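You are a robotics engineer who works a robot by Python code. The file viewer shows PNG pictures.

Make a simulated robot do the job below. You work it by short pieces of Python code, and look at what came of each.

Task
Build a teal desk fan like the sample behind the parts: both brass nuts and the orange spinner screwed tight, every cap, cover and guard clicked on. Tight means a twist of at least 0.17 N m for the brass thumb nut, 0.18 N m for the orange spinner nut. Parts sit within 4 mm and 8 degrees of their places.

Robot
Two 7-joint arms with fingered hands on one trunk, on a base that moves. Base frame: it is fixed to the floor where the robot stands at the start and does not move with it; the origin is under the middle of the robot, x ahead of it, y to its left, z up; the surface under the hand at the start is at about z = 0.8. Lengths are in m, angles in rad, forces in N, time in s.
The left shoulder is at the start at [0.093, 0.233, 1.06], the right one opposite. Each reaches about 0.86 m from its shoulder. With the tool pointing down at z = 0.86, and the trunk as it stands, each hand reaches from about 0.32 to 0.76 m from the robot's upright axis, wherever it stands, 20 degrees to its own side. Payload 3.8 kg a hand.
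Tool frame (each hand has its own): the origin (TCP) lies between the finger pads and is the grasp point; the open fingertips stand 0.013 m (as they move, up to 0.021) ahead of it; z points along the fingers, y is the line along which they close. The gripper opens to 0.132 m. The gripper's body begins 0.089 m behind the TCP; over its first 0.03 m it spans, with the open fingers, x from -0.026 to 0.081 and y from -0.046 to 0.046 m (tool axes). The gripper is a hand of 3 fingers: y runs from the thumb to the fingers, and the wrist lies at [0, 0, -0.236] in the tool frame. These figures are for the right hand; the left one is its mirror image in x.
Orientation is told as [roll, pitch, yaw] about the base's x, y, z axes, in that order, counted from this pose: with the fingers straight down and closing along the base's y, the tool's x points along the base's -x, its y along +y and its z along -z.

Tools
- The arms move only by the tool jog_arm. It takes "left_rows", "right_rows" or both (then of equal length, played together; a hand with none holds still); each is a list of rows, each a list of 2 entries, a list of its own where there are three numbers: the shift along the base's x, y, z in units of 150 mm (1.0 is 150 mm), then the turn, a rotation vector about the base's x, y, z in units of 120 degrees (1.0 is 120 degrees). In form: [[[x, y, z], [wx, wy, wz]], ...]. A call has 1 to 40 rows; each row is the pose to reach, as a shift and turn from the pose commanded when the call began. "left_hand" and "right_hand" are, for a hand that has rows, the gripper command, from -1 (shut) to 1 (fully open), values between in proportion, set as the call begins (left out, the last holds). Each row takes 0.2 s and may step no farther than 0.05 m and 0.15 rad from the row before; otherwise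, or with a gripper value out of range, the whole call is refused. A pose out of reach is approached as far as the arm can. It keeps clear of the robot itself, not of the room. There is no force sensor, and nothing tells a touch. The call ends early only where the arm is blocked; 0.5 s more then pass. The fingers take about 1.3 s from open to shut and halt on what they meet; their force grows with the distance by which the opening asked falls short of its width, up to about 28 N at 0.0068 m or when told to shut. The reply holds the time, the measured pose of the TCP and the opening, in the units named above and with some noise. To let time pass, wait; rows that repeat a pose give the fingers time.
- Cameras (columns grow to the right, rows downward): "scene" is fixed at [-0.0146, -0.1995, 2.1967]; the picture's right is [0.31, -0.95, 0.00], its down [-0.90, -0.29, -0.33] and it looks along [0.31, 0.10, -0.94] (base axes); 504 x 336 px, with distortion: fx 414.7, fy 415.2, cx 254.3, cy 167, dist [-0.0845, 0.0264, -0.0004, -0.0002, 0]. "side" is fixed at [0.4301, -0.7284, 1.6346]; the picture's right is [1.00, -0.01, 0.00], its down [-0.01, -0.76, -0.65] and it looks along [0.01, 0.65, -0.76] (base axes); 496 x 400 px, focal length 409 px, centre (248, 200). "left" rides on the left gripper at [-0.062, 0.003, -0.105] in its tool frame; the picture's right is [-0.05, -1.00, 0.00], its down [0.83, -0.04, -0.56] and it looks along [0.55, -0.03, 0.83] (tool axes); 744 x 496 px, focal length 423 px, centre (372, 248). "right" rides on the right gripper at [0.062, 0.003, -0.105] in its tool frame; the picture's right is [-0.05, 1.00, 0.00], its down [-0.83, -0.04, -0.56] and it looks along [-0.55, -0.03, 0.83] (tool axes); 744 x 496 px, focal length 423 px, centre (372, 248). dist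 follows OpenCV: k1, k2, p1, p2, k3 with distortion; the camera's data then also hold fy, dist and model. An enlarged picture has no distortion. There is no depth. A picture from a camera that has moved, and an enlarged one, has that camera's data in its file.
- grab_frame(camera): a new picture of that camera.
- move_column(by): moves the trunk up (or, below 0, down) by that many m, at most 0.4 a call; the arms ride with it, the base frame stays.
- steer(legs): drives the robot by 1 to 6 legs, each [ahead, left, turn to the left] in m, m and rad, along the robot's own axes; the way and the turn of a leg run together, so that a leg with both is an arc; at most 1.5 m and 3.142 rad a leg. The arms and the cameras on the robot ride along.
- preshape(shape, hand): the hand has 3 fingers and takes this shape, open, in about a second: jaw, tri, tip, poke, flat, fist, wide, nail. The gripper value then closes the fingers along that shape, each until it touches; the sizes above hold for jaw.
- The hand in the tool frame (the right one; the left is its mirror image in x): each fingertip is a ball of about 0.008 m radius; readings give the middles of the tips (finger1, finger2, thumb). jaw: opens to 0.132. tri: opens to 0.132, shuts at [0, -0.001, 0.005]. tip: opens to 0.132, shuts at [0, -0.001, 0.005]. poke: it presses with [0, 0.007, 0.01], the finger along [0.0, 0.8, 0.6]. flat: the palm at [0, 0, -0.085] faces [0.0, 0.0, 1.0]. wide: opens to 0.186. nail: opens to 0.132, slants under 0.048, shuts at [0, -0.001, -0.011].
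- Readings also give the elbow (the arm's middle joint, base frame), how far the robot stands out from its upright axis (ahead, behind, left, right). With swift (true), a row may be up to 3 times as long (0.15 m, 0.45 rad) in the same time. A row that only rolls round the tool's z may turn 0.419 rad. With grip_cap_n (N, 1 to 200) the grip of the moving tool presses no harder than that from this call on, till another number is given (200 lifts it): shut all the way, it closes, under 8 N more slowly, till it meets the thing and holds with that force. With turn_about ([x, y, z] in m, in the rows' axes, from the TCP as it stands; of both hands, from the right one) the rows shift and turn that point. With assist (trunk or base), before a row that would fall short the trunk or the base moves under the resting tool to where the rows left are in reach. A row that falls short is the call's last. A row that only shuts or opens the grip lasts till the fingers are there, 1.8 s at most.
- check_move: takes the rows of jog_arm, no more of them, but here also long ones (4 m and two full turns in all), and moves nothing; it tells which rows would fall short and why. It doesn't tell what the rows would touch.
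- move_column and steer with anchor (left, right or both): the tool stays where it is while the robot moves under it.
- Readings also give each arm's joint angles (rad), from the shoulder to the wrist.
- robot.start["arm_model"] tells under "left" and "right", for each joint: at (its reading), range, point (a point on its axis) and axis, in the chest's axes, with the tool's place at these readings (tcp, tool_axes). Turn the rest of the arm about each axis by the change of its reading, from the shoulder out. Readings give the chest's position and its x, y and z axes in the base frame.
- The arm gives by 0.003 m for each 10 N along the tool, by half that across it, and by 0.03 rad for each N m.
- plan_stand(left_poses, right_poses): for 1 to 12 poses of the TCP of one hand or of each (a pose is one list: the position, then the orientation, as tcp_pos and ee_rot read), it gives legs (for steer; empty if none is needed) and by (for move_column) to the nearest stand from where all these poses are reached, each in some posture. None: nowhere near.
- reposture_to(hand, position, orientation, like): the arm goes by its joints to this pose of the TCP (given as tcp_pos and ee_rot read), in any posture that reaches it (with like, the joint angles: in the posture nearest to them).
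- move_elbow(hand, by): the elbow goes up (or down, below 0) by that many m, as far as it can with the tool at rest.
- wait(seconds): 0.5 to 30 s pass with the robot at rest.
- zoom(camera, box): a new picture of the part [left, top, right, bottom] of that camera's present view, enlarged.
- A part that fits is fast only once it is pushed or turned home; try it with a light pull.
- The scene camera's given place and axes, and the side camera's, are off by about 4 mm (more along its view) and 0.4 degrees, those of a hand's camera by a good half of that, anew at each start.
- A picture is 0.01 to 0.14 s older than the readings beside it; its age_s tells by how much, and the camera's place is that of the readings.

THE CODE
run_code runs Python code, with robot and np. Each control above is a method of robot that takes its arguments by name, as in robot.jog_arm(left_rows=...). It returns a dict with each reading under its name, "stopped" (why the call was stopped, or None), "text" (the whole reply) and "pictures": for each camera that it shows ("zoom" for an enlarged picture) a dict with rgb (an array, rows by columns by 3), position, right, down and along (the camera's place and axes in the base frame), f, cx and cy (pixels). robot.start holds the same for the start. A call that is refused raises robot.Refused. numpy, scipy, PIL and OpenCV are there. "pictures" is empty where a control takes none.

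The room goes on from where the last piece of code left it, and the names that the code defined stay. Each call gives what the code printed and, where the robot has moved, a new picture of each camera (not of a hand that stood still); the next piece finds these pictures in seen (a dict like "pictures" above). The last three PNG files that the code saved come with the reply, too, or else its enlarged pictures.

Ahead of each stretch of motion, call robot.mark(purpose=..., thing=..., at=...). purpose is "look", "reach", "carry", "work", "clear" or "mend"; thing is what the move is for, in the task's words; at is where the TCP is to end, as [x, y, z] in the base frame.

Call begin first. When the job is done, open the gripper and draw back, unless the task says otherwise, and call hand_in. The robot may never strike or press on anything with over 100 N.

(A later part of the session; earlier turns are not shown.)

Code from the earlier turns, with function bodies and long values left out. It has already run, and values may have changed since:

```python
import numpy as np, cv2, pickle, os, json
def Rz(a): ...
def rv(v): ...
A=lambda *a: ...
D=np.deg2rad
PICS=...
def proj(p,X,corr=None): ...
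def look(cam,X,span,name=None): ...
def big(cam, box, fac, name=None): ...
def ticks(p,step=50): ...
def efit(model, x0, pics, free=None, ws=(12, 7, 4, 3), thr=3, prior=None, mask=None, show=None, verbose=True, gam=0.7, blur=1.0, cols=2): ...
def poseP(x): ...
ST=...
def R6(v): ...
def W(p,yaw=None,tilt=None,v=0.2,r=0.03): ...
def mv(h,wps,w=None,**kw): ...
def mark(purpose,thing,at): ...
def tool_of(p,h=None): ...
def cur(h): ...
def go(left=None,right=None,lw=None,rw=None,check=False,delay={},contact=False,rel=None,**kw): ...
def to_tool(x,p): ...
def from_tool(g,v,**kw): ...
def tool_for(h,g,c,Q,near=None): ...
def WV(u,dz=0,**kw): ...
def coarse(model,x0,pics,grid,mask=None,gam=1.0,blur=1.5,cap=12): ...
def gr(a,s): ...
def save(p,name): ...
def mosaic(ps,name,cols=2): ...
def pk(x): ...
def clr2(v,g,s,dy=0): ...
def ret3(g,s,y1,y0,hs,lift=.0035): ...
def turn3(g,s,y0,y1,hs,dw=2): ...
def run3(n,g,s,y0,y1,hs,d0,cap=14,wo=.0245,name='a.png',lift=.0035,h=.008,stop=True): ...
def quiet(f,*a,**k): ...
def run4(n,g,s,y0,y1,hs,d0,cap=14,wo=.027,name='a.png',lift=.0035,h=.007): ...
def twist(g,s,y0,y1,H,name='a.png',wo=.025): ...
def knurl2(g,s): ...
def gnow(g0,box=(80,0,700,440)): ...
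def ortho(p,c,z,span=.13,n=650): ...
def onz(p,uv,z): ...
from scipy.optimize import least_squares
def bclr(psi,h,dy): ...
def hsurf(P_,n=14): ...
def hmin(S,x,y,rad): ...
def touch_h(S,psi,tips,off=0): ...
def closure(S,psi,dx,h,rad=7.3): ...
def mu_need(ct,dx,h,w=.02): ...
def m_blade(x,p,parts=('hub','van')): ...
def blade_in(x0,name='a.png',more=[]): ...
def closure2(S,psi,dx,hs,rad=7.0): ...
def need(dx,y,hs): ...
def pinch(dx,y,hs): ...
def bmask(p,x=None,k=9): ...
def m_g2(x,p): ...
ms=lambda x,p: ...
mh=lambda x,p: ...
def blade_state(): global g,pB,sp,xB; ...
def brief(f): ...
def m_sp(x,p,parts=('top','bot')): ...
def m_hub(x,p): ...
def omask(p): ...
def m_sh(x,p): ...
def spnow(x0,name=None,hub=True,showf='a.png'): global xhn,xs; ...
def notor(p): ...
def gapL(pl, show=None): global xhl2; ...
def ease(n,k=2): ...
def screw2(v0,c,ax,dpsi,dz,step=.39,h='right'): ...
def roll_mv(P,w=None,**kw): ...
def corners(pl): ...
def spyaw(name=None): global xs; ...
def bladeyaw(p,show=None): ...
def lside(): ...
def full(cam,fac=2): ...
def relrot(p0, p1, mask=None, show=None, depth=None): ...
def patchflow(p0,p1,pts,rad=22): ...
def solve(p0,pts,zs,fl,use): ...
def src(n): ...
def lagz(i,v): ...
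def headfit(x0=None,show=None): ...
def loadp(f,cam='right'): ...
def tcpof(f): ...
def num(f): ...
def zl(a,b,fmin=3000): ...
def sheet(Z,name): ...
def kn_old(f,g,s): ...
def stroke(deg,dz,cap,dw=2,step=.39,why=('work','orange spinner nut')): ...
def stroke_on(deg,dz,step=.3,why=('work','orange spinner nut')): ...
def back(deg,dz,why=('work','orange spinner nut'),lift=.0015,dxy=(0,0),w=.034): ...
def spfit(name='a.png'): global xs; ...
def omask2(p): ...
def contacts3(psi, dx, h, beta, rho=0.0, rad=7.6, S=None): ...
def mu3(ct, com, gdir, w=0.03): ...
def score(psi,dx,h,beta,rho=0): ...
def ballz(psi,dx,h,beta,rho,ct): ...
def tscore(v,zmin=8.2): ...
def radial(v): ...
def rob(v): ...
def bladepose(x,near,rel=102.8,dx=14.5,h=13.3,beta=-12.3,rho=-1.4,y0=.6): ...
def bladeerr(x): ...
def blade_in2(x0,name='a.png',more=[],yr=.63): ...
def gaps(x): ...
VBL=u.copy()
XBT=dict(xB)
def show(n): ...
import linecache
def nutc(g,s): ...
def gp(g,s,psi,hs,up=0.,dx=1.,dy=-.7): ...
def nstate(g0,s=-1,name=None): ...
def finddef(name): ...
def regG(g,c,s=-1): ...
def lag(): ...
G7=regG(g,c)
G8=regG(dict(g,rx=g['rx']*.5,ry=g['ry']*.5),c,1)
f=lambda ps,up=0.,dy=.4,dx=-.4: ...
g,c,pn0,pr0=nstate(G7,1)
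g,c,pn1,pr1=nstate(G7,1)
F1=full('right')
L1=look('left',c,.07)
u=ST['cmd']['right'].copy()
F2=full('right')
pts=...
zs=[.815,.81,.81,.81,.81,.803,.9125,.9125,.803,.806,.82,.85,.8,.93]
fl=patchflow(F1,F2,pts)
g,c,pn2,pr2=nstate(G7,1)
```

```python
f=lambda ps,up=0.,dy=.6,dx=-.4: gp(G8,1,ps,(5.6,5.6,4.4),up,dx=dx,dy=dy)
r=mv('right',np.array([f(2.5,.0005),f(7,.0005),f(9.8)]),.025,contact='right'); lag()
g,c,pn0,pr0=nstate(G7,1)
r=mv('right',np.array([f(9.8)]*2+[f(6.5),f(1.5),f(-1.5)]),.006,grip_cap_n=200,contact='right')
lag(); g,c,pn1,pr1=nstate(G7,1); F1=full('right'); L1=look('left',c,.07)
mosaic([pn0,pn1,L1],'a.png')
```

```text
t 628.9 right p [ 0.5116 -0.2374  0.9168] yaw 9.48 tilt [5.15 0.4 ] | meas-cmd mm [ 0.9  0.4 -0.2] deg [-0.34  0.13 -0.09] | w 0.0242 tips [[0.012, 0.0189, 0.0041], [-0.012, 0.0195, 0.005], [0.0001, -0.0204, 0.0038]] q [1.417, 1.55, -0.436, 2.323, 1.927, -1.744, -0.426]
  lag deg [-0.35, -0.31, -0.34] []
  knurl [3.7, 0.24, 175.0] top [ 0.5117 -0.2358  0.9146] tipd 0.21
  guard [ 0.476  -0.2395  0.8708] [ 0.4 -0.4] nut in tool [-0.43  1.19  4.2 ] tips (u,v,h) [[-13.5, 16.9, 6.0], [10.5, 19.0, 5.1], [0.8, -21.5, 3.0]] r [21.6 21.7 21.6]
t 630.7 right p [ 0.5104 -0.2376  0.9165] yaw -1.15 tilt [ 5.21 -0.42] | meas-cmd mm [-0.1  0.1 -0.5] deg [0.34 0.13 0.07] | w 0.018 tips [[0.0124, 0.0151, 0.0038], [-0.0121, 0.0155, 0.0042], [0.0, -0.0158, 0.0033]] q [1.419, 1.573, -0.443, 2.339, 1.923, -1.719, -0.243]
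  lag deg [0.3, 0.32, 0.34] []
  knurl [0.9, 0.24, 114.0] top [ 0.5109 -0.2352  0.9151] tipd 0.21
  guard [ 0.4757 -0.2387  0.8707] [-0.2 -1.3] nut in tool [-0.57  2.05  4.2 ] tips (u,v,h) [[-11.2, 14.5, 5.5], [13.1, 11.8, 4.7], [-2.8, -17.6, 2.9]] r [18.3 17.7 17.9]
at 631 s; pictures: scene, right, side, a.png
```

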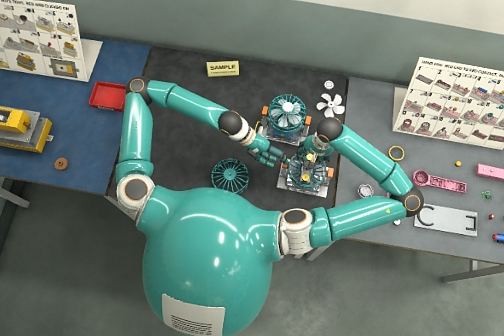

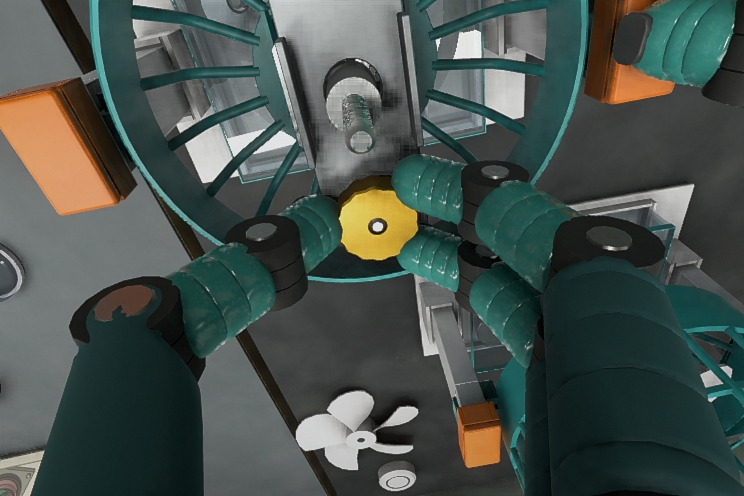

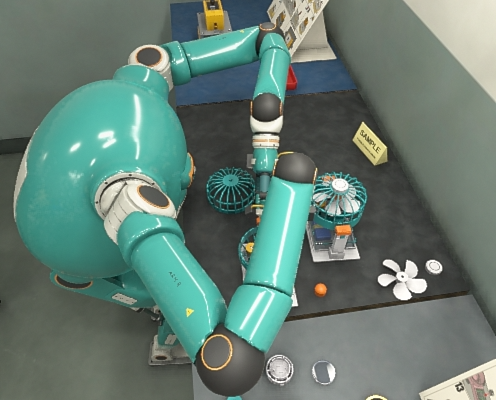

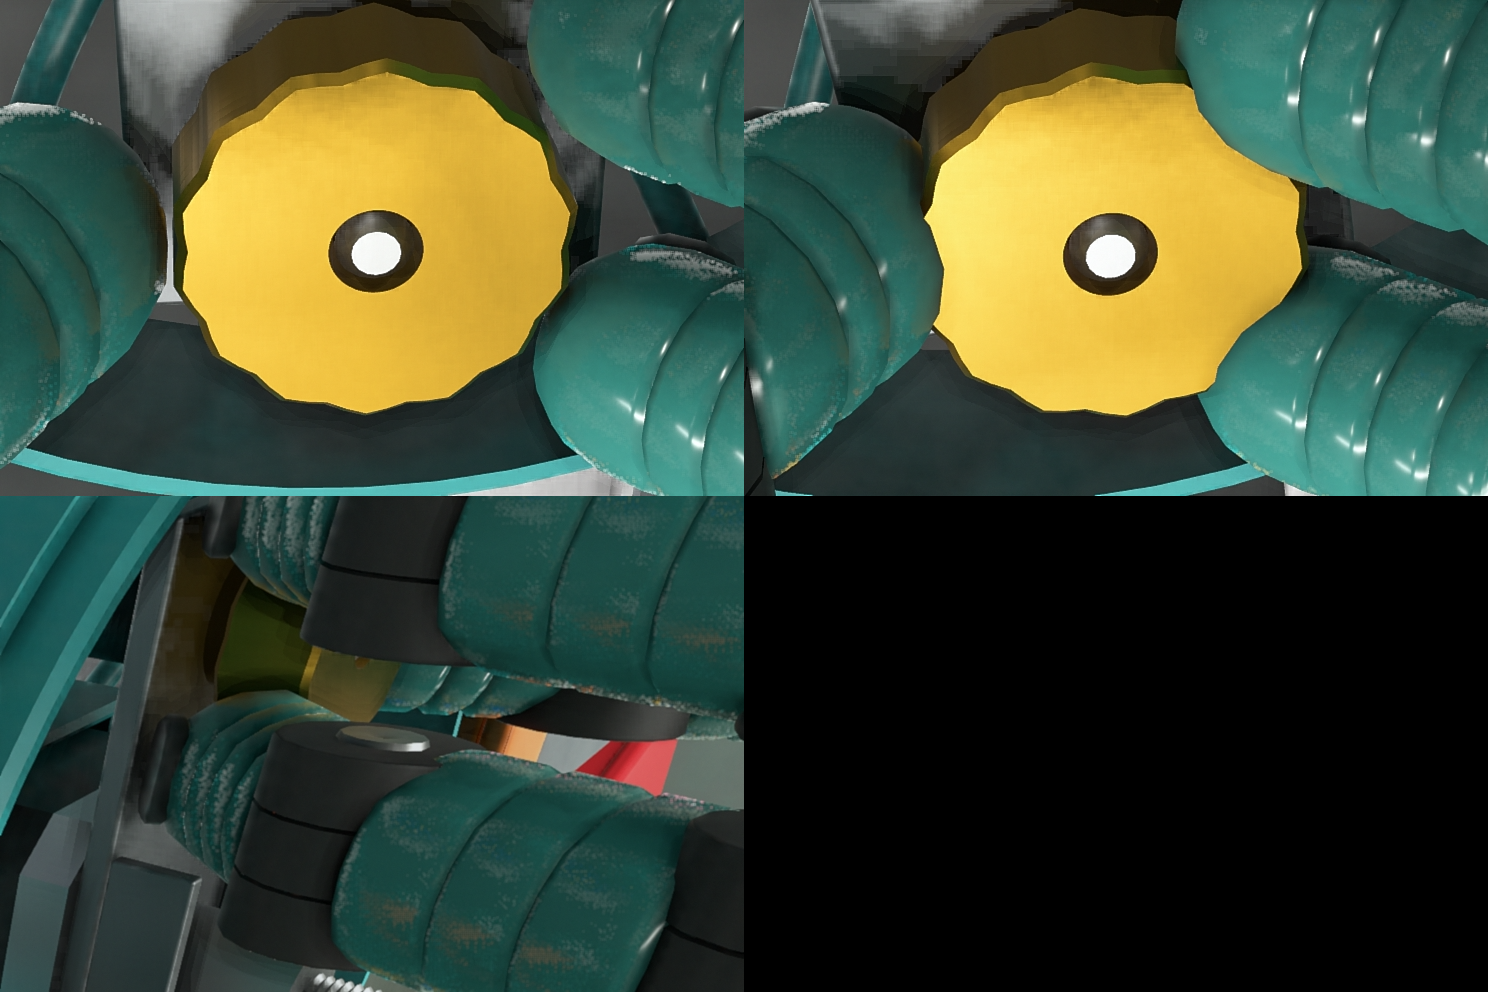

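```python
u=ST['cmd']['right'].copy(); mark('clear','far brass thumb nut',u[:3]+A(0,0,.009))
r=mv('right',np.array([u,u+A(-.0005,0,.003,0,0,0),u+A(-.0005,0,.009,0,0,0)]),.0235,contact='right'); lag()
F2=full('right')
def flow2(p0,p1,pts,zs,rad=22):
    X=np.array([onz(p0,p,z) for p,z in zip(pts,zs)]); uv=proj(p1,X)
    g0=cv2.GaussianBlur(cv2.cvtColor(p0['rgb'],cv2.COLOR_RGB2GRAY).astype(np.float32),(0,0),1.2); g1=cv2.GaussianBlur(cv2.cvtColor(p1['rgb'],cv2.COLOR_RGB2GRAY).astype(np.float32),(0,0),1.2); out=[]
    for (x,y),(a,b) in zip(pts,uv):
        t=g0[y-rad:y+rad,x-rad:x+rad]; M=np.float32([[1,0,a-rad],[0,1,b-rad]])
        try:
            cc,M=cv2.findTransformECC(t,g1,M,cv2.MOTION_TRANSLATION,(3,100,1e-6),None,1); cc,M=cv2.findTransformECC(t,g1,M,cv2.MOTION_AFFINE,(3,100,1e-6),None,1); q=M@A(rad,rad,1); out.append((q[0]-x,q[1]-y,cc))
        except Exception: out.append((np.nan,np.nan,0))
    return np.array(out)
def solve2(p0,pts,zs,fl,use):
    pts=np.array(pts)[use]; zs=np.array(zs)[use]; tp,R=tool_of(p0); uv=pts+fl[use,:2]
    def res(v):
        X=np.array([onz(p0,p,z+d) for p,z,d in zip(pts,zs,v[6:])]); Xn=tp+(X-tp-R@v[:3])@rv(R@v[3:6]); return np.r_[((proj(p0,Xn)-uv)/.2).ravel(),v[6:]/.004]
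    s=least_squares(res,np.zeros(6+len(zs)),x_scale=1e-3,loss='soft_l1'); sd=np.sqrt(np.diag(np.linalg.inv(s.jac.T@s.jac)))
    print('shift mm',(s.x[:3]*1000).round(2),'rot deg (tool)',np.degrees(s.x[3:6]).round(3),'sd',np.degrees(sd[3:6]).round(3),'rms',np.std(s.fun).round(2),'-> twist Nm %.3f'%(s.x[5]/.03)); return s.x
pts=[(722,880),(794,960),(834,822),(712,937),(658,822),(851,710),(934,932),(997,846),(1386,371),(1310,405),(1402,526),(28,528),(1460,738)]
zs=[.815,.81,.81,.81,.81,.803,.9125,.9125,.803,.806,.82,.8,.93]
fl=flow2(F1,F2,pts,zs)
for p_,f_ in zip(pts,fl): print(p_,f_.round(2))
solve2(F1,pts,zs,fl,(fl[:,2]>.97))
g,c,pn2,pr2=nstate(G7,1); mosaic([pn1,pn2],'a.png')
```

```text
t 632.2 right p [ 0.5109 -0.2374  0.9262] yaw -1.59 tilt [ 5.16 -0.55] | meas-cmd mm [0.9 0.2 0.2] deg [-0.11  0.08 -0.06] | w 0.0226 tips [[0.0115, 0.0179, 0.0053], [-0.0116, 0.0177, 0.0046], [0.0001, -0.0194, 0.003]] q [1.443, 1.573, -0.436, 2.328, 1.946, -1.74, -0.232]
  lag deg [-0.16, -0.16, -0.11] []
(722, 880) [  3.28 -22.34   1.  ]
(794, 960) [  2.53 -21.85   1.  ]
(834, 822) [  0.45 -21.45   1.  ]
(712, 937) [  3.76 -22.37   1.  ]
(658, 822) [  4.88 -21.52   1.  ]
(851, 710) [ -0.87 -20.78   1.  ]
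(934, 932) [ -6.09 -38.51   1.  ]
(997, 846) [ -9.42 -37.84   1.  ]
(1386, 371) [-17.1  -17.72   1.  ]
(1310, 405) [-15.54 -18.58   1.  ]
(1402, 526) [-16.71 -21.51   1.  ]
(28, 528) [ 25.22 -16.56   1.  ]
(1460, 738) [-31.83 -40.03   0.97]
shift mm [ 0.    0.75 -9.54] rot deg (tool) [ 0.097 -0.141  0.375] sd [0.025 0.03  0.015] rms 0.68 -> twist Nm 0.218
  knurl [1.8, 0.24, 194.0] top [ 0.5119 -0.2349  0.9149] tipd 0.12
  guard [ 0.4761 -0.2386  0.8707] [-0.1 -0.9] nut in tool [-0.82  2.2   4.2 ] tips (u,v,h) [[-10.1, 17.2, 14.1], [12.7, 13.9, 14.6], [-3.8, -21.3, 12.8]] r [20.  18.9 21.6]
at 632 s; pictures: scene, right, side, a.png
```

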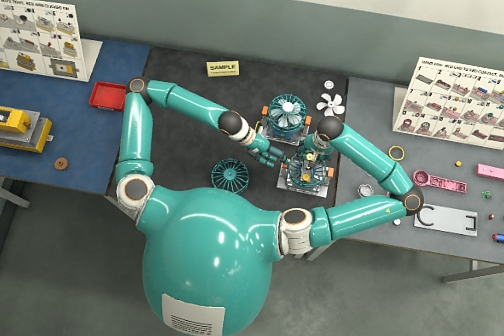

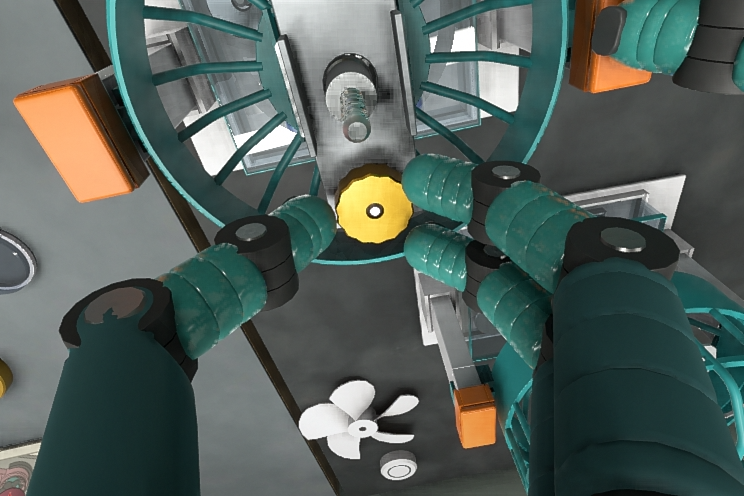

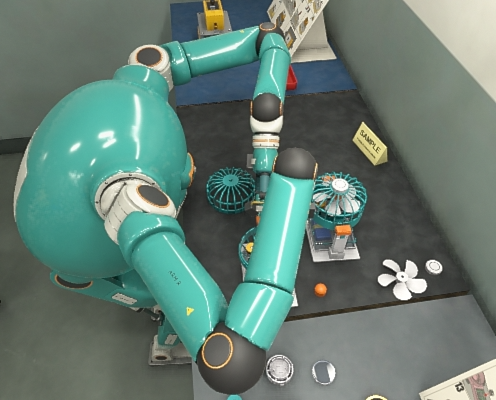

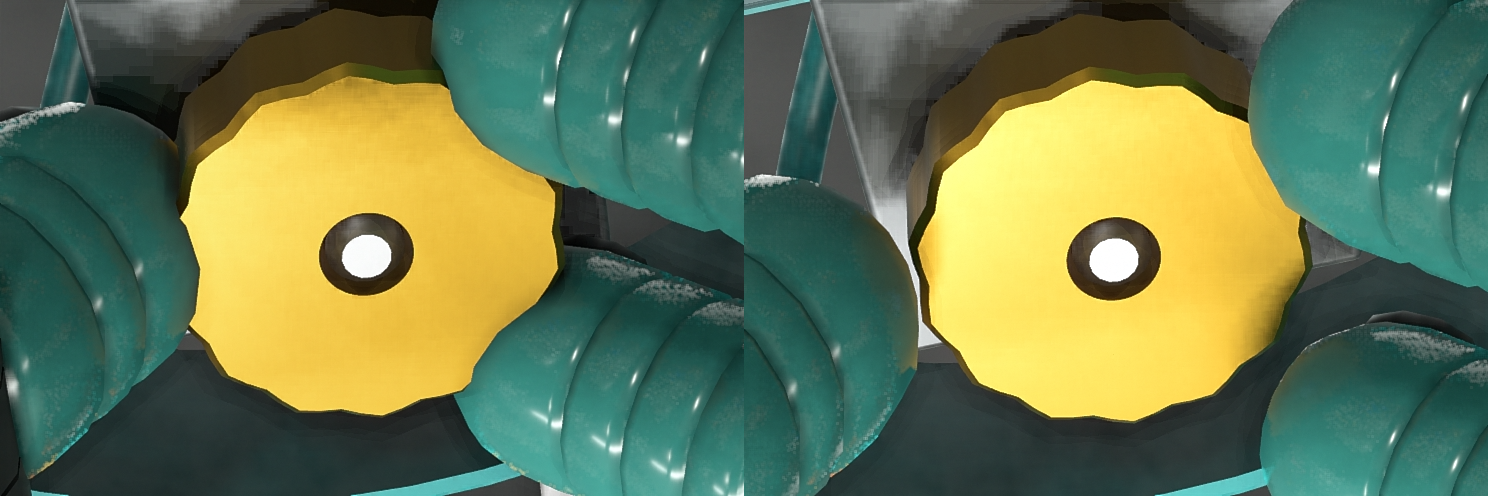

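```python
ST['con']['right']=False; GNOW=dict(g)
v=bladepose(XBT,D(50)); print(v,np.degrees(v[3:]),VBL,np.degrees(VBL[3:]),XBT)
for t in ((.012,.066,.005),(-.012,.066,.005),(0,-.067,.0038)): print((v[:3]+R6(v)@A(*t)-A(0,0,.8003)).round(4))
u=ST['cmd']['right'].copy()
wr=[W(u[:3]+A(.008,-.002,.035),u[3]+D(3),v=.15,r=.02),W(A(.636,-.28,.972),D(28),v=.23,r=.05),WV(v,.09,v=.22,r=.05),WV(v,.012,v=.12,r=.005),WV(v,.003,v=.05)]
P=go(right=wr,check=True)['right']; print(P[:,:4].round(3))
```

```text
[ 0.7932 -0.2479  0.8162  0.877  -0.1497  0.1558] [50.2494 -8.5762  8.9258] [ 0.7911 -0.2459  0.8156  0.8789 -0.1476  0.1331] [50.3593 -8.4589  7.6279] {'rx': np.float64(0.0020146959108741386), 'ry': np.float64(-0.0013800045394499062), 'x': np.float64(0.7829254025205351), 'y': np.float64(-0.25914127119233055), 'z': np.float64(0.8017880883283918), 'yaw': np.float64(0.34208928960926716)}
[ 0.7343 -0.2153  0.0151]
[ 0.7493 -0.1973  0.01  ]
[ 0.844  -0.2914  0.0106]
14 rows: every row is in reach
right fingertips at the last pose, as now bent (base frame): [[0.772, -0.246, 0.817], [0.787, -0.228, 0.812], [0.808, -0.261, 0.815]]
[[ 0.511 -0.238  0.933 -0.016]
 [ 0.517 -0.24   0.952  0.018]
 [ 0.543 -0.248  0.963  0.126]
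 [ 0.576 -0.26   0.966  0.255]
 [ 0.61  -0.27   0.968  0.384]
 [ 0.648 -0.274  0.964  0.509]
 [ 0.688 -0.269  0.95   0.618]
 [ 0.727 -0.261  0.934  0.714]
 [ 0.765 -0.254  0.916  0.807]
 [ 0.788 -0.249  0.892  0.863]
 [ 0.793 -0.248  0.866  0.877]
 [ 0.793 -0.248  0.843  0.877]
 [ 0.793 -0.248  0.825  0.877]
 [ 0.793 -0.248  0.819  0.877]]
at 632 s; pictures: scene, side
```

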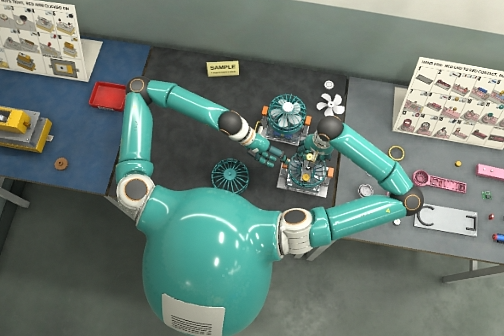

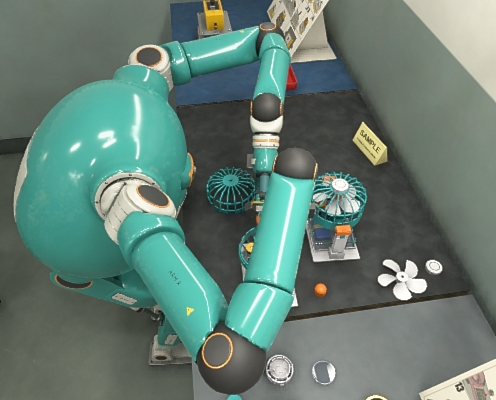

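```python
wr=[W(u[:3]+A(.008,-.003,.038),u[3]+D(3),v=.15,r=.02),W(A(.64,-.288,.98),D(28),v=.23,r=.05),W(v[:3]+A(0,-.008,.105),v[3],v[4:],v=.22,r=.05),WV(v,.012,v=.12,r=.005),WV(v,.003,v=.05)]
mark('reach','fan blade',v)
r=mv('right',wr,.119)
xB,pB=blade_in2(XBT,yr=.1); e=bladeerr(xB); gaps(xB)
```

```text
t 635.6 right p [ 0.7941 -0.2471  0.8188] yaw 50.12 tilt [-8.66  9.1 ] | meas-cmd mm [ 1.5  1.3 -0.6] deg [-0.22 -0.14  0.29] | w 0.1193 tips [[0.0116, 0.0679, 0.0047], [-0.0125, 0.0683, 0.0042], [-0.0001, -0.0693, 0.0037]] q [1.96, 0.834, -1.326, 0.771, 1.557, -1.758, -1.979]
{'rx': 0.00248, 'ry': -0.00393, 'x': 0.78189, 'y': -0.25855, 'z': 0.80139, 'yaw': 0.34305} med res 0.40 px, inl 0.90 n 292 sd [0.02 0.02 0.06 0.64 1.5  1.43]
hub in tool [12.4  1.5 20.7] yaw rel 102.5 tilt [ 0.1 -0.2]
hand off by mm [1.9 0.2 3.1] deg [-0.2 -0.1  0.2] ball heights [17.0, 12.3, 12.1]
ball gaps mm [9.1, 10.8, 11.5]
at 636 s; pictures: scene, right, side, a.png
```

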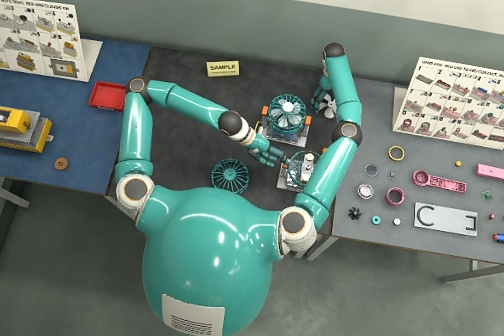

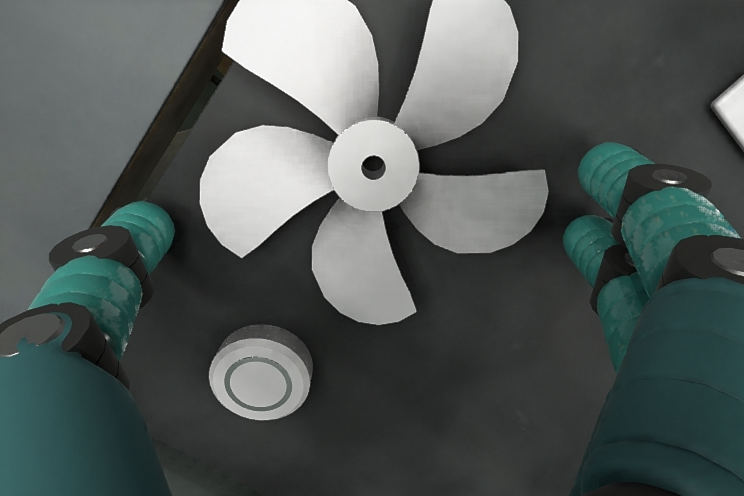

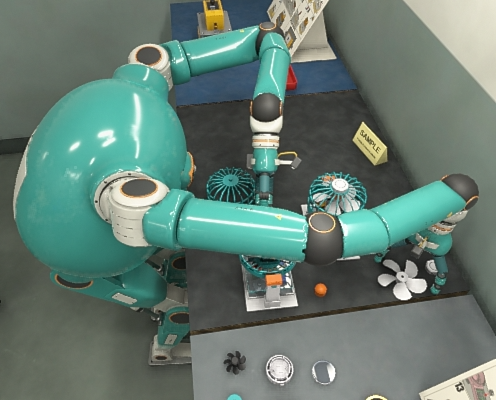

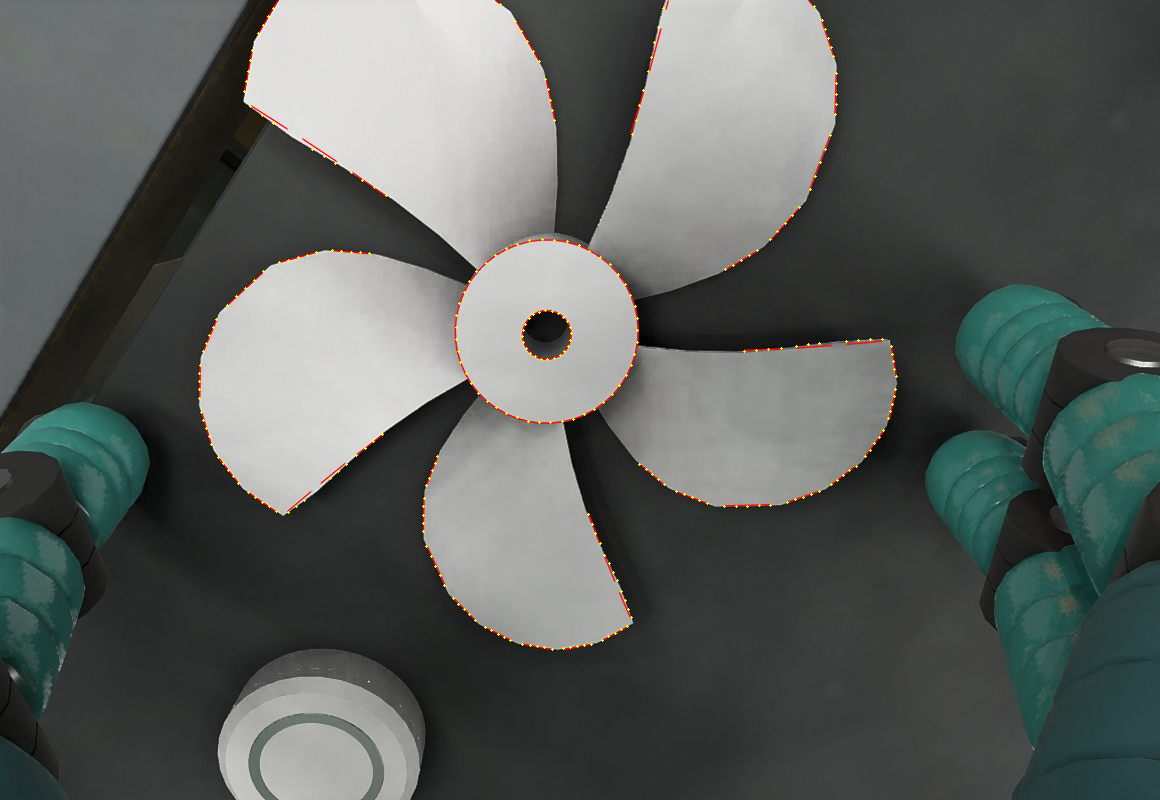

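```python
v=bladepose(xB,D(50),y0=-.8); v[2]-=.0002
u=ST['cmd']['right'].copy(); print((v-u).round(4))
r=mv('right',np.array([(u+v)/2,v]))
r=mv('right',np.tile(ST['cmd']['right'],(4,1)),.090,grip_cap_n=5,contact='right')
xB,pB=blade_in2(xB,yr=.15); e=bladeerr(xB); gaps(xB)
```

```text
[-0.003   0.0007 -0.0032  0.0032  0.0013 -0.0032]
t 636.5 right p [ 0.7912 -0.2466  0.8154] yaw 50.34 tilt [-8.58  8.86] | meas-cmd mm [ 0.6 -1.1 -0.9] deg [ 0.17  0.   -0.25] | w 0.1193 tips [[0.0116, 0.0679, 0.0047], [-0.0125, 0.0683, 0.0042], [-0.0001, -0.0693, 0.0037]] q [1.948, 0.859, -1.321, 0.826, 1.555, -1.745, -1.957]
t 638.0 right p [ 0.7914 -0.2471  0.8161] yaw 50.42 tilt [-8.64  8.86] | meas-cmd mm [ 0.1 -0.5  0.7] deg [ 0.07 -0.05 -0.  ] | w 0.097 tips [[0.0118, 0.0549, 0.0045], [-0.0114, 0.0552, 0.0047], [-0.0001, -0.0601, 0.0048]] q [1.95, 0.857, -1.321, 0.822, 1.555, -1.749, -1.957]
{'rx': 0.00724, 'ry': 0.00874, 'x': 0.78223, 'y': -0.25877, 'z': 0.80104, 'yaw': 0.33842} med res 0.42 px, inl 0.90 n 280 sd [0.02 0.02 0.06 0.67 1.59 1.43]
hub in tool [11.3 -0.8 17.9] yaw rel 103.0 tilt [0.4 0.5]
hand off by mm [-1.2  0.4  0.7] deg [ 0.4 -0.1 -0.1] ball heights [14.5, 9.3, 9.0]
ball gaps mm [-0.9, -0.5, -0.6]
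at 638 s; pictures: scene, right, side, a.png
```

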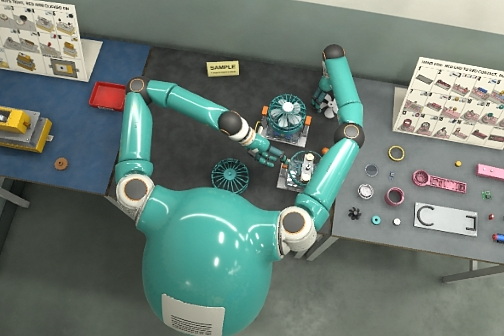

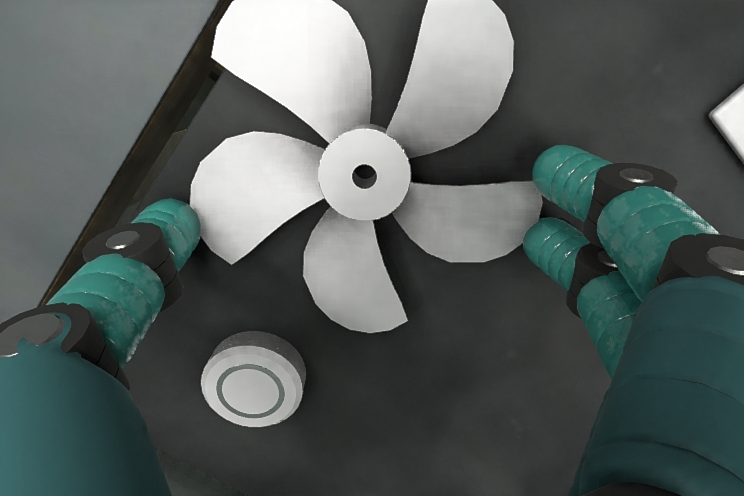

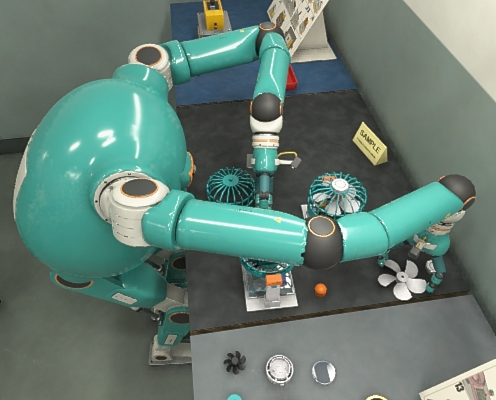

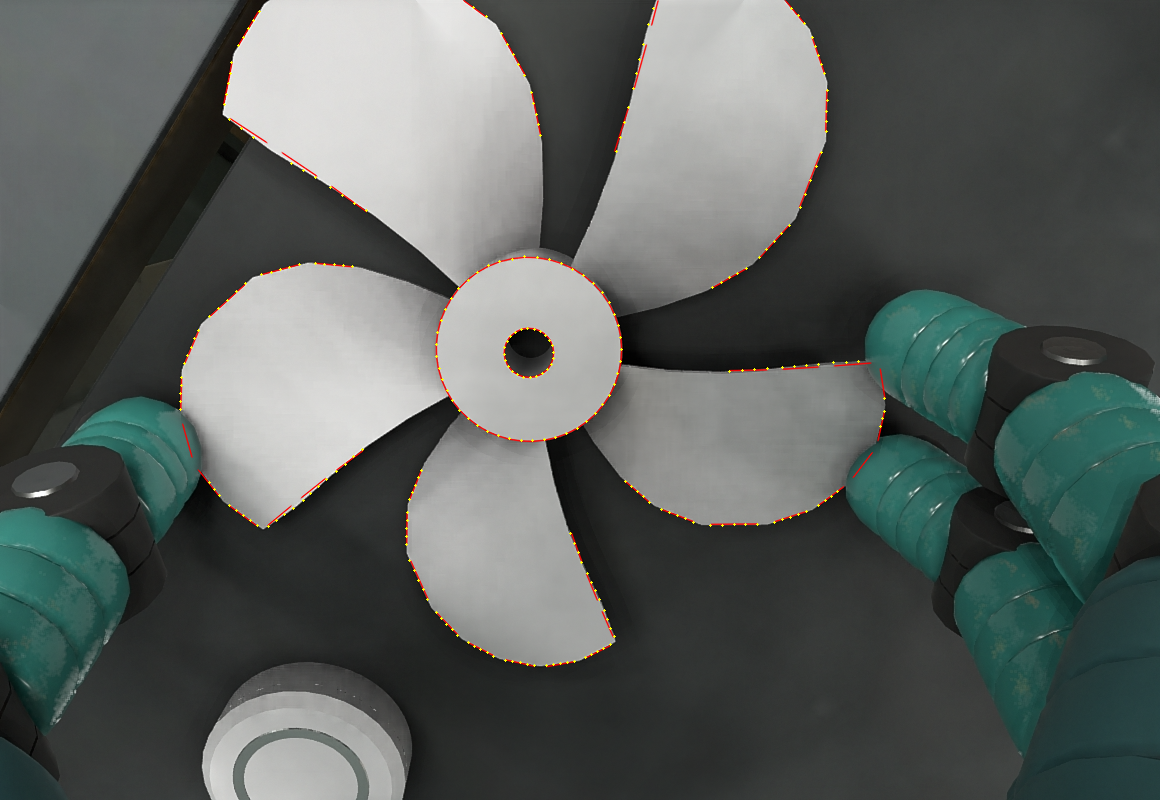

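```python
u=ST['cmd']['right'].copy(); mark('carry','fan blade',A(.484,-.228,.935))
r=mv('right',np.array([u+A(0,0,z,0,0,0) for z in (.003,.010,.020,.025)]))
xB,pB=blade_in2(dict(xB,z=xB['z']+.025),yr=.1); e=bladeerr(xB); GBL=to_tool(xB,pB)
u=ST['cmd']['right'].copy(); T1=A(.4757,-.2393,.946)
v=tool_for('right',GBL,T1+A(0,0,.008),Rz(xB['yaw']+D(15)),D(65)); print(v,np.degrees(v[3:]))
wr=[W(u[:3]+A(0,-.004,.075),v=.2,r=.05),W(A(.636,-.277,.978),v[3]-D(6),v=.22,r=.05),WV(v,.010,v=.2,r=.008),WV(v,v=.05)]
P=go(right=wr,check=True)['right']
for a in P:
    x=from_tool(GBL,a); print(poseP(x).round(3),'to sample axis %.3f'%np.hypot(x['x']-.636,x['y']+.118),'to fan %.3f'%np.hypot(x['x']-.476,x['y']+.24))
```

```text
t 639.7 right p [ 0.7911 -0.2467  0.8404] yaw 50.36 tilt [-8.6   8.85] | meas-cmd mm [-0.6 -0.5 -0.1] deg [ 0.07 -0.05 -0.05] | w 0.0967 tips [[0.0118, 0.0549, 0.0045], [-0.0114, 0.0552, 0.0047], [-0.0001, -0.0601, 0.0048]] q [2.007, 0.874, -1.36, 0.829, 1.597, -1.777, -1.957]
{'rx': 0.01754, 'ry': 0.00485, 'x': 0.78216, 'y': -0.25848, 'z': 0.82482, 'yaw': 0.33701} med res 0.41 px, inl 0.90 n 279 sd [0.02 0.02 0.06 0.68 1.56 1.46]
hub in tool [11.1 -1.  18.3] yaw rel 103.0 tilt [1.  0.3]
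hand off by mm [-1.4  0.5  1.2] deg [ 0.4 -0.1 -0.1] ball heights [14.9, 9.8, 9.5]
[ 0.4811 -0.2254  0.9694  1.139  -0.2005  0.1014] [ 65.2592 -11.4859   5.8085]
13 rows: every row is in reach
right fingertips at the last pose, as now bent (base frame): [[0.426, -0.214, 0.968], [0.436, -0.193, 0.962], [0.535, -0.252, 0.964]]
[ 0.782 -0.259  0.832] to sample axis 0.203 to fan 0.307
[ 0.782 -0.26   0.852] to sample axis 0.204 to fan 0.307
[ 0.777 -0.262  0.884] to sample axis 0.202 to fan 0.302
[ 0.749 -0.268  0.913] to sample axis 0.188 to fan 0.274
[ 0.71  -0.275  0.929] to sample axis 0.174 to fan 0.237
[ 0.671 -0.282  0.945] to sample axis 0.168 to fan 0.199
[ 0.631 -0.284  0.957] to sample axis 0.166 to fan 0.161
[ 0.592 -0.277  0.962] to sample axis 0.165 to fan 0.122
[ 0.555 -0.266  0.963] to sample axis 0.168 to fan 0.084
[ 0.519 -0.254  0.964] to sample axis 0.179 to fan 0.045
[ 0.49  -0.244  0.964] to sample axis 0.193 to fan 0.015
[ 0.476 -0.239  0.96 ] to sample axis 0.201 to fan 0.001
[ 0.476 -0.239  0.954] to sample axis 0.201 to fan 0.001
at 640 s; pictures: scene, right, side, a.png
```

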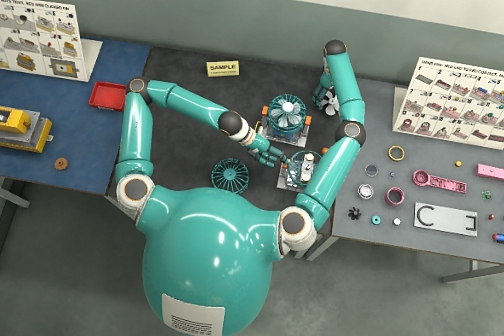

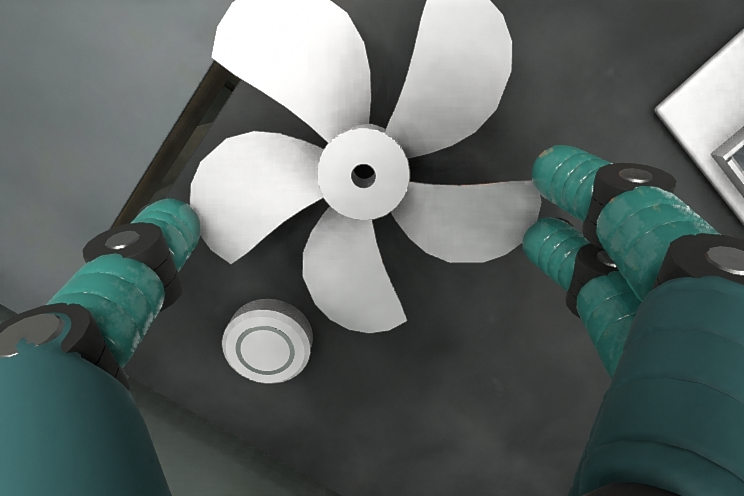

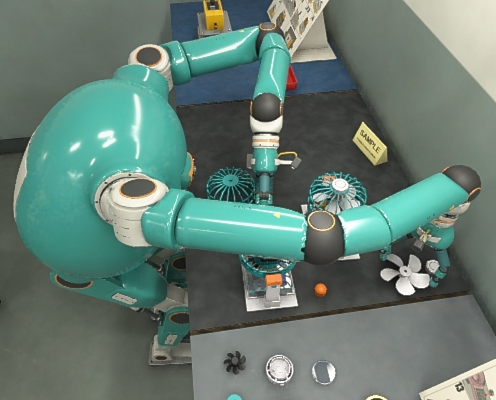

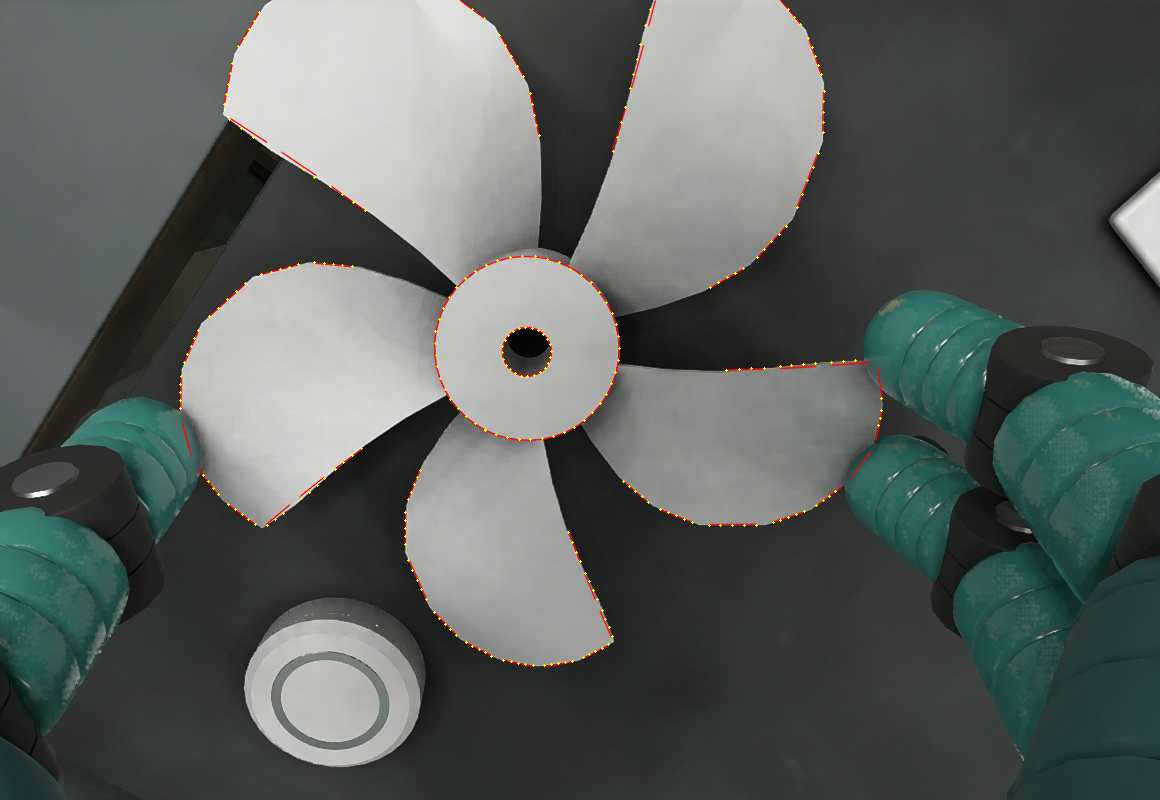

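```python
PICS['r_bd5']=look('right',A(.865,-.229,.806),.06)
r=mv('right',P)
xB,pB=blade_in2(from_tool(GBL,cur('right')),yr=.1,more=[look('left',T1+A(0,0,.003),.07)]); e=bladeerr(xB)
ids=[n for n in range(215,262) if 'code%d'%n in linecache.cache and 'blade' in src(n) and ('T1' in src(n) or 'shaft' in src(n))]; print(ids)
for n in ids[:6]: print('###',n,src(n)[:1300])
```

```text
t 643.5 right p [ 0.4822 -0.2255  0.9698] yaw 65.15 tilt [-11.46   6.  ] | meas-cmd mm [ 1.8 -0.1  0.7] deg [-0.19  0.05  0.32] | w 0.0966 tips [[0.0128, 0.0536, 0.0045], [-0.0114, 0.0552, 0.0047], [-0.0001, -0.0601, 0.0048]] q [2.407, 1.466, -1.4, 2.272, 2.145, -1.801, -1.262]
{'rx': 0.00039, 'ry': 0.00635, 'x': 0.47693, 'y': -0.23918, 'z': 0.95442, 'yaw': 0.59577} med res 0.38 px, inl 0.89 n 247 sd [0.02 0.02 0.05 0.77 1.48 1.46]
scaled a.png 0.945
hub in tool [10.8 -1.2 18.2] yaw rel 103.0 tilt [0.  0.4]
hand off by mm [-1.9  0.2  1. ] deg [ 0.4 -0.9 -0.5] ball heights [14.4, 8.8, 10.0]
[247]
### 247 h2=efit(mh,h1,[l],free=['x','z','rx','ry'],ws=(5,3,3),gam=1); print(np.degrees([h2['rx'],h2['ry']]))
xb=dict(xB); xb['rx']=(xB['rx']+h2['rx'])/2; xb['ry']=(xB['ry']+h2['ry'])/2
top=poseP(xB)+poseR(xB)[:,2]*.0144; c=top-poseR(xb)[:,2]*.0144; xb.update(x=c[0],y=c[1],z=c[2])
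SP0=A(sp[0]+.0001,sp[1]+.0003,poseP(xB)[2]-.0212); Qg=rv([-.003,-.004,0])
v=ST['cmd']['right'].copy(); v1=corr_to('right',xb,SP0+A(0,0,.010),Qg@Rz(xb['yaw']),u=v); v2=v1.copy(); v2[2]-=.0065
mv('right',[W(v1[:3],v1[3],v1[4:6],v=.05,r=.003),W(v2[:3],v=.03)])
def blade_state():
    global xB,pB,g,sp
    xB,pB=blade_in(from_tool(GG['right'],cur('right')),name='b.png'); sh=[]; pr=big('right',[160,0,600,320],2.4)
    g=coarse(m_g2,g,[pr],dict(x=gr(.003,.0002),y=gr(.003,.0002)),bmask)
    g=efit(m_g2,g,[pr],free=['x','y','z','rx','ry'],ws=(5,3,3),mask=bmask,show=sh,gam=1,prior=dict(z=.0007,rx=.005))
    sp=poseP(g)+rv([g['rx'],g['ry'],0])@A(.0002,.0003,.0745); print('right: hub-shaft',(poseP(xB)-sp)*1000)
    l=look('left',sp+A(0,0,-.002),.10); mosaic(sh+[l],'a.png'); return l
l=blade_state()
at 643 s; pictures: scene, right, side, a.png
```

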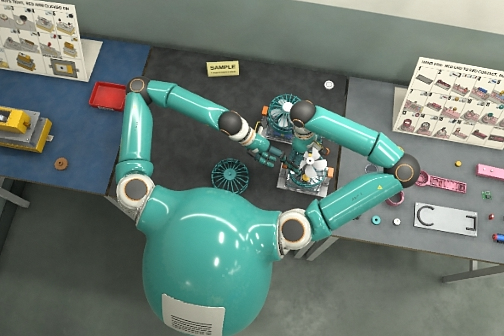

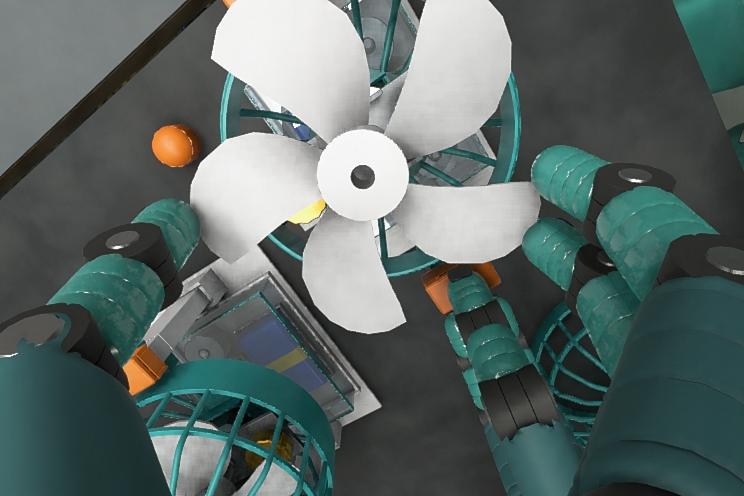

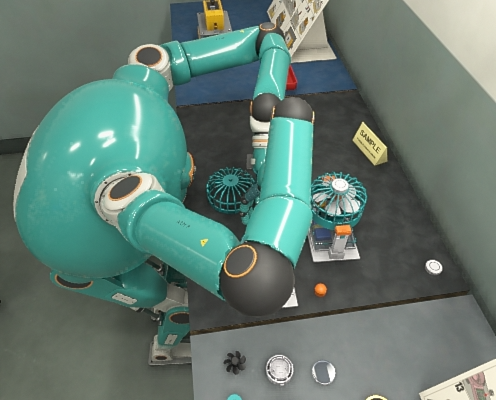

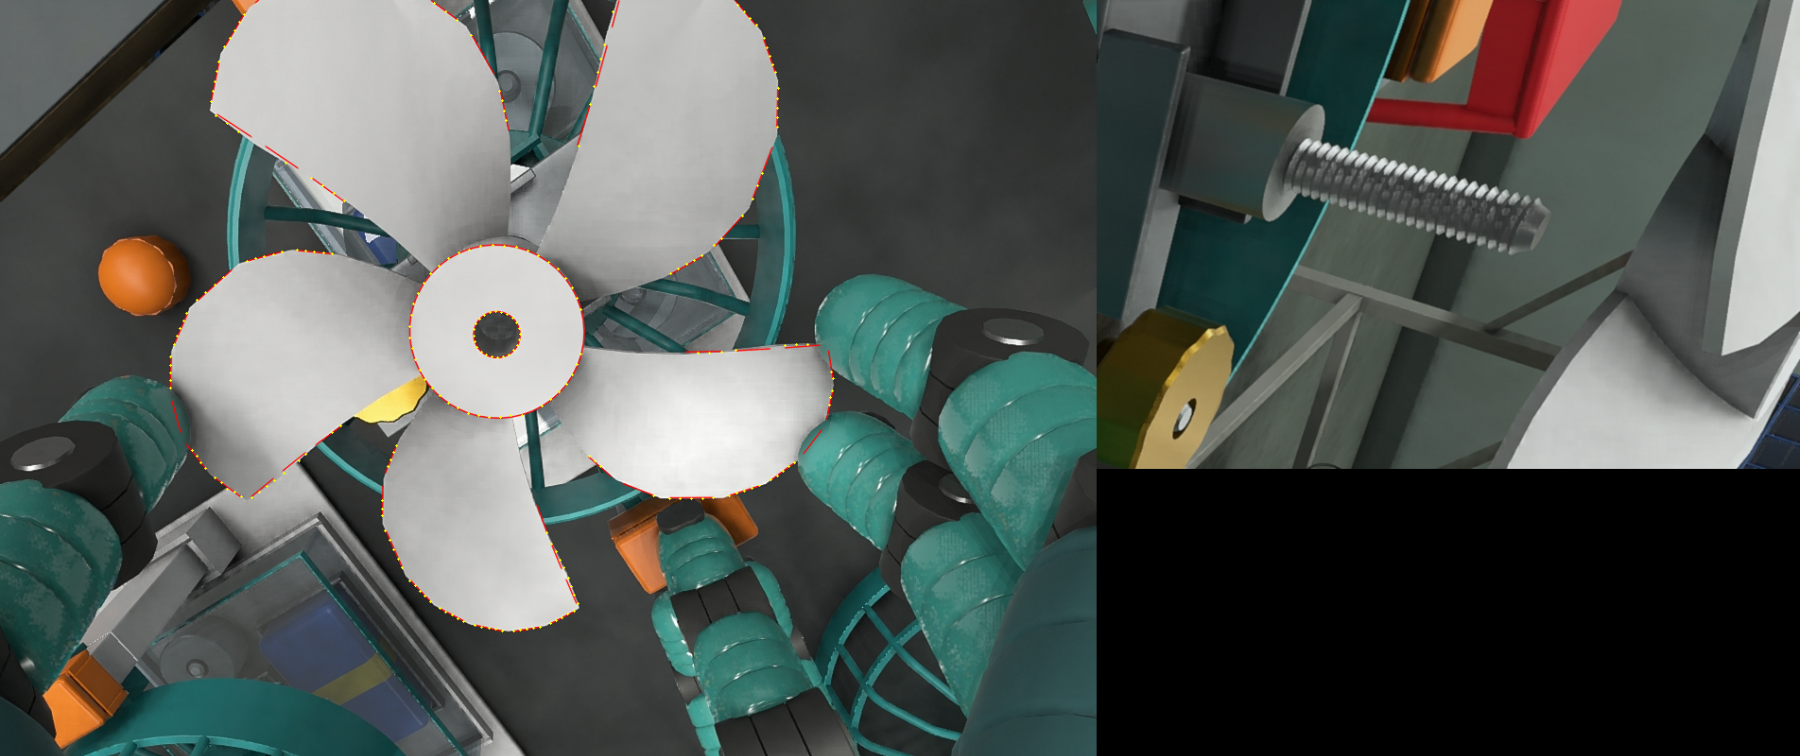

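```python
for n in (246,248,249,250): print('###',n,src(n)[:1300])
def gfit(g0,sh,mask=None):
    mask=mask or bmask; pr=big('right',[160,0,600,320],2.4)
    g=coarse(m_g2,g0,[pr],dict(x=gr(.003,.0002),y=gr(.003,.0002)),mask)
    g=efit(m_g2,g,[pr],free=['x','y','z','rx','ry'],ws=(5,3,3),mask=mask,show=sh,gam=1,prior=dict(z=.0007,rx=.005,ry=.01)); return g
sh=[]; g=gfit(dict(GNOW,rx=0,ry=0,y=-.2395),sh)
sp=poseP(g)+rv([g['rx'],g['ry'],0])@A(.0002,.0003,.0745); print('right: hub-shaft',(poseP(xB)-sp)*1000,sp)
l=look('left',T1+A(0,0,.003),.05); mosaic(sh+[ticks(l)],'a.png')
```

```text
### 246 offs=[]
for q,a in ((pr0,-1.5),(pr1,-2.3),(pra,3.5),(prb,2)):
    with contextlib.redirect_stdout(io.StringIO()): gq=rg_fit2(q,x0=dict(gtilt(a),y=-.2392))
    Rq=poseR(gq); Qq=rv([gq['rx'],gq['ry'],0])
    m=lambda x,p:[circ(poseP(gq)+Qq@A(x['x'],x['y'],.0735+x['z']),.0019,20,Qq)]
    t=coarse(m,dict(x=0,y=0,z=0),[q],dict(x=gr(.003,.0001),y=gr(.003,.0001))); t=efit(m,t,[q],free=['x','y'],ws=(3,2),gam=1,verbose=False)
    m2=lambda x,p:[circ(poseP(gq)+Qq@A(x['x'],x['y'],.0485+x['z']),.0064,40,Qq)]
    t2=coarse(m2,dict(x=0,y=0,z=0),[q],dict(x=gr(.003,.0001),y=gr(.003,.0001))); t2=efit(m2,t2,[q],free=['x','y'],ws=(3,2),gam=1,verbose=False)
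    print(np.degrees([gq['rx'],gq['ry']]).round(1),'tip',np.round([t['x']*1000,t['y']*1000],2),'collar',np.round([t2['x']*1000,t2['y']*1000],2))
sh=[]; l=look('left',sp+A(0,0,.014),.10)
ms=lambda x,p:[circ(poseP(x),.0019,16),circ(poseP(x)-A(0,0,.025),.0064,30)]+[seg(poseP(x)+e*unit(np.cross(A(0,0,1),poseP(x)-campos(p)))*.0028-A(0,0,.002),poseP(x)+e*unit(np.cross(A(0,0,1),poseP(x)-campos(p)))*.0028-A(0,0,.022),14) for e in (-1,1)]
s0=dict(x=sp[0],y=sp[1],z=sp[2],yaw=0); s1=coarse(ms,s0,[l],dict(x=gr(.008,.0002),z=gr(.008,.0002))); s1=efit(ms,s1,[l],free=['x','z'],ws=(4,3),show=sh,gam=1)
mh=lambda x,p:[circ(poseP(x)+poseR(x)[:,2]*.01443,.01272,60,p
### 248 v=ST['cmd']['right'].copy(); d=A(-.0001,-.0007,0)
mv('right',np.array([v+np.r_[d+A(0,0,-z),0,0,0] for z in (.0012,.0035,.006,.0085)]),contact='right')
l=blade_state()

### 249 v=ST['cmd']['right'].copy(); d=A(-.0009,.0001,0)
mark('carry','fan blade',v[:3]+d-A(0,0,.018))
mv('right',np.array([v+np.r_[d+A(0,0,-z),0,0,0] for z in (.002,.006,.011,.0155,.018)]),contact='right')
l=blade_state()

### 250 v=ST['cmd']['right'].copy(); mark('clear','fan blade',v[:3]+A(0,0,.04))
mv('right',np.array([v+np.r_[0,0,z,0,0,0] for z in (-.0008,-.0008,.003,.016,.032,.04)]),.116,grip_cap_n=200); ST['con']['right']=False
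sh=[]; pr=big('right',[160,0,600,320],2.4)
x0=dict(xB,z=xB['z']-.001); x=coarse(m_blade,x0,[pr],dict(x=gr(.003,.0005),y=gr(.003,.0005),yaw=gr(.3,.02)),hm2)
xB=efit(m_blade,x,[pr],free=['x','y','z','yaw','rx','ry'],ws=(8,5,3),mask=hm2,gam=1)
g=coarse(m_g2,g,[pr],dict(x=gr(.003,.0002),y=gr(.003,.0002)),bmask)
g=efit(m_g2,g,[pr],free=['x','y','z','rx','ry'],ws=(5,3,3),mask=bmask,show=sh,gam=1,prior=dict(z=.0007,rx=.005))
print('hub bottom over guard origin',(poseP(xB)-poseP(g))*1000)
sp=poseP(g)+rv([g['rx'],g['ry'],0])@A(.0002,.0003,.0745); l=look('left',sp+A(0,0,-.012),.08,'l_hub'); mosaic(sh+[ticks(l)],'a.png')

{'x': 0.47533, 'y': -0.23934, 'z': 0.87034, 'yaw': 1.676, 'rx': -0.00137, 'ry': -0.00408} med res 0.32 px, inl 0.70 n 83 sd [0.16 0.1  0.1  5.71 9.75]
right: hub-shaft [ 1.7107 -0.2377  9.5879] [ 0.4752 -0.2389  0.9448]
at 643 s; pictures: a.png
```

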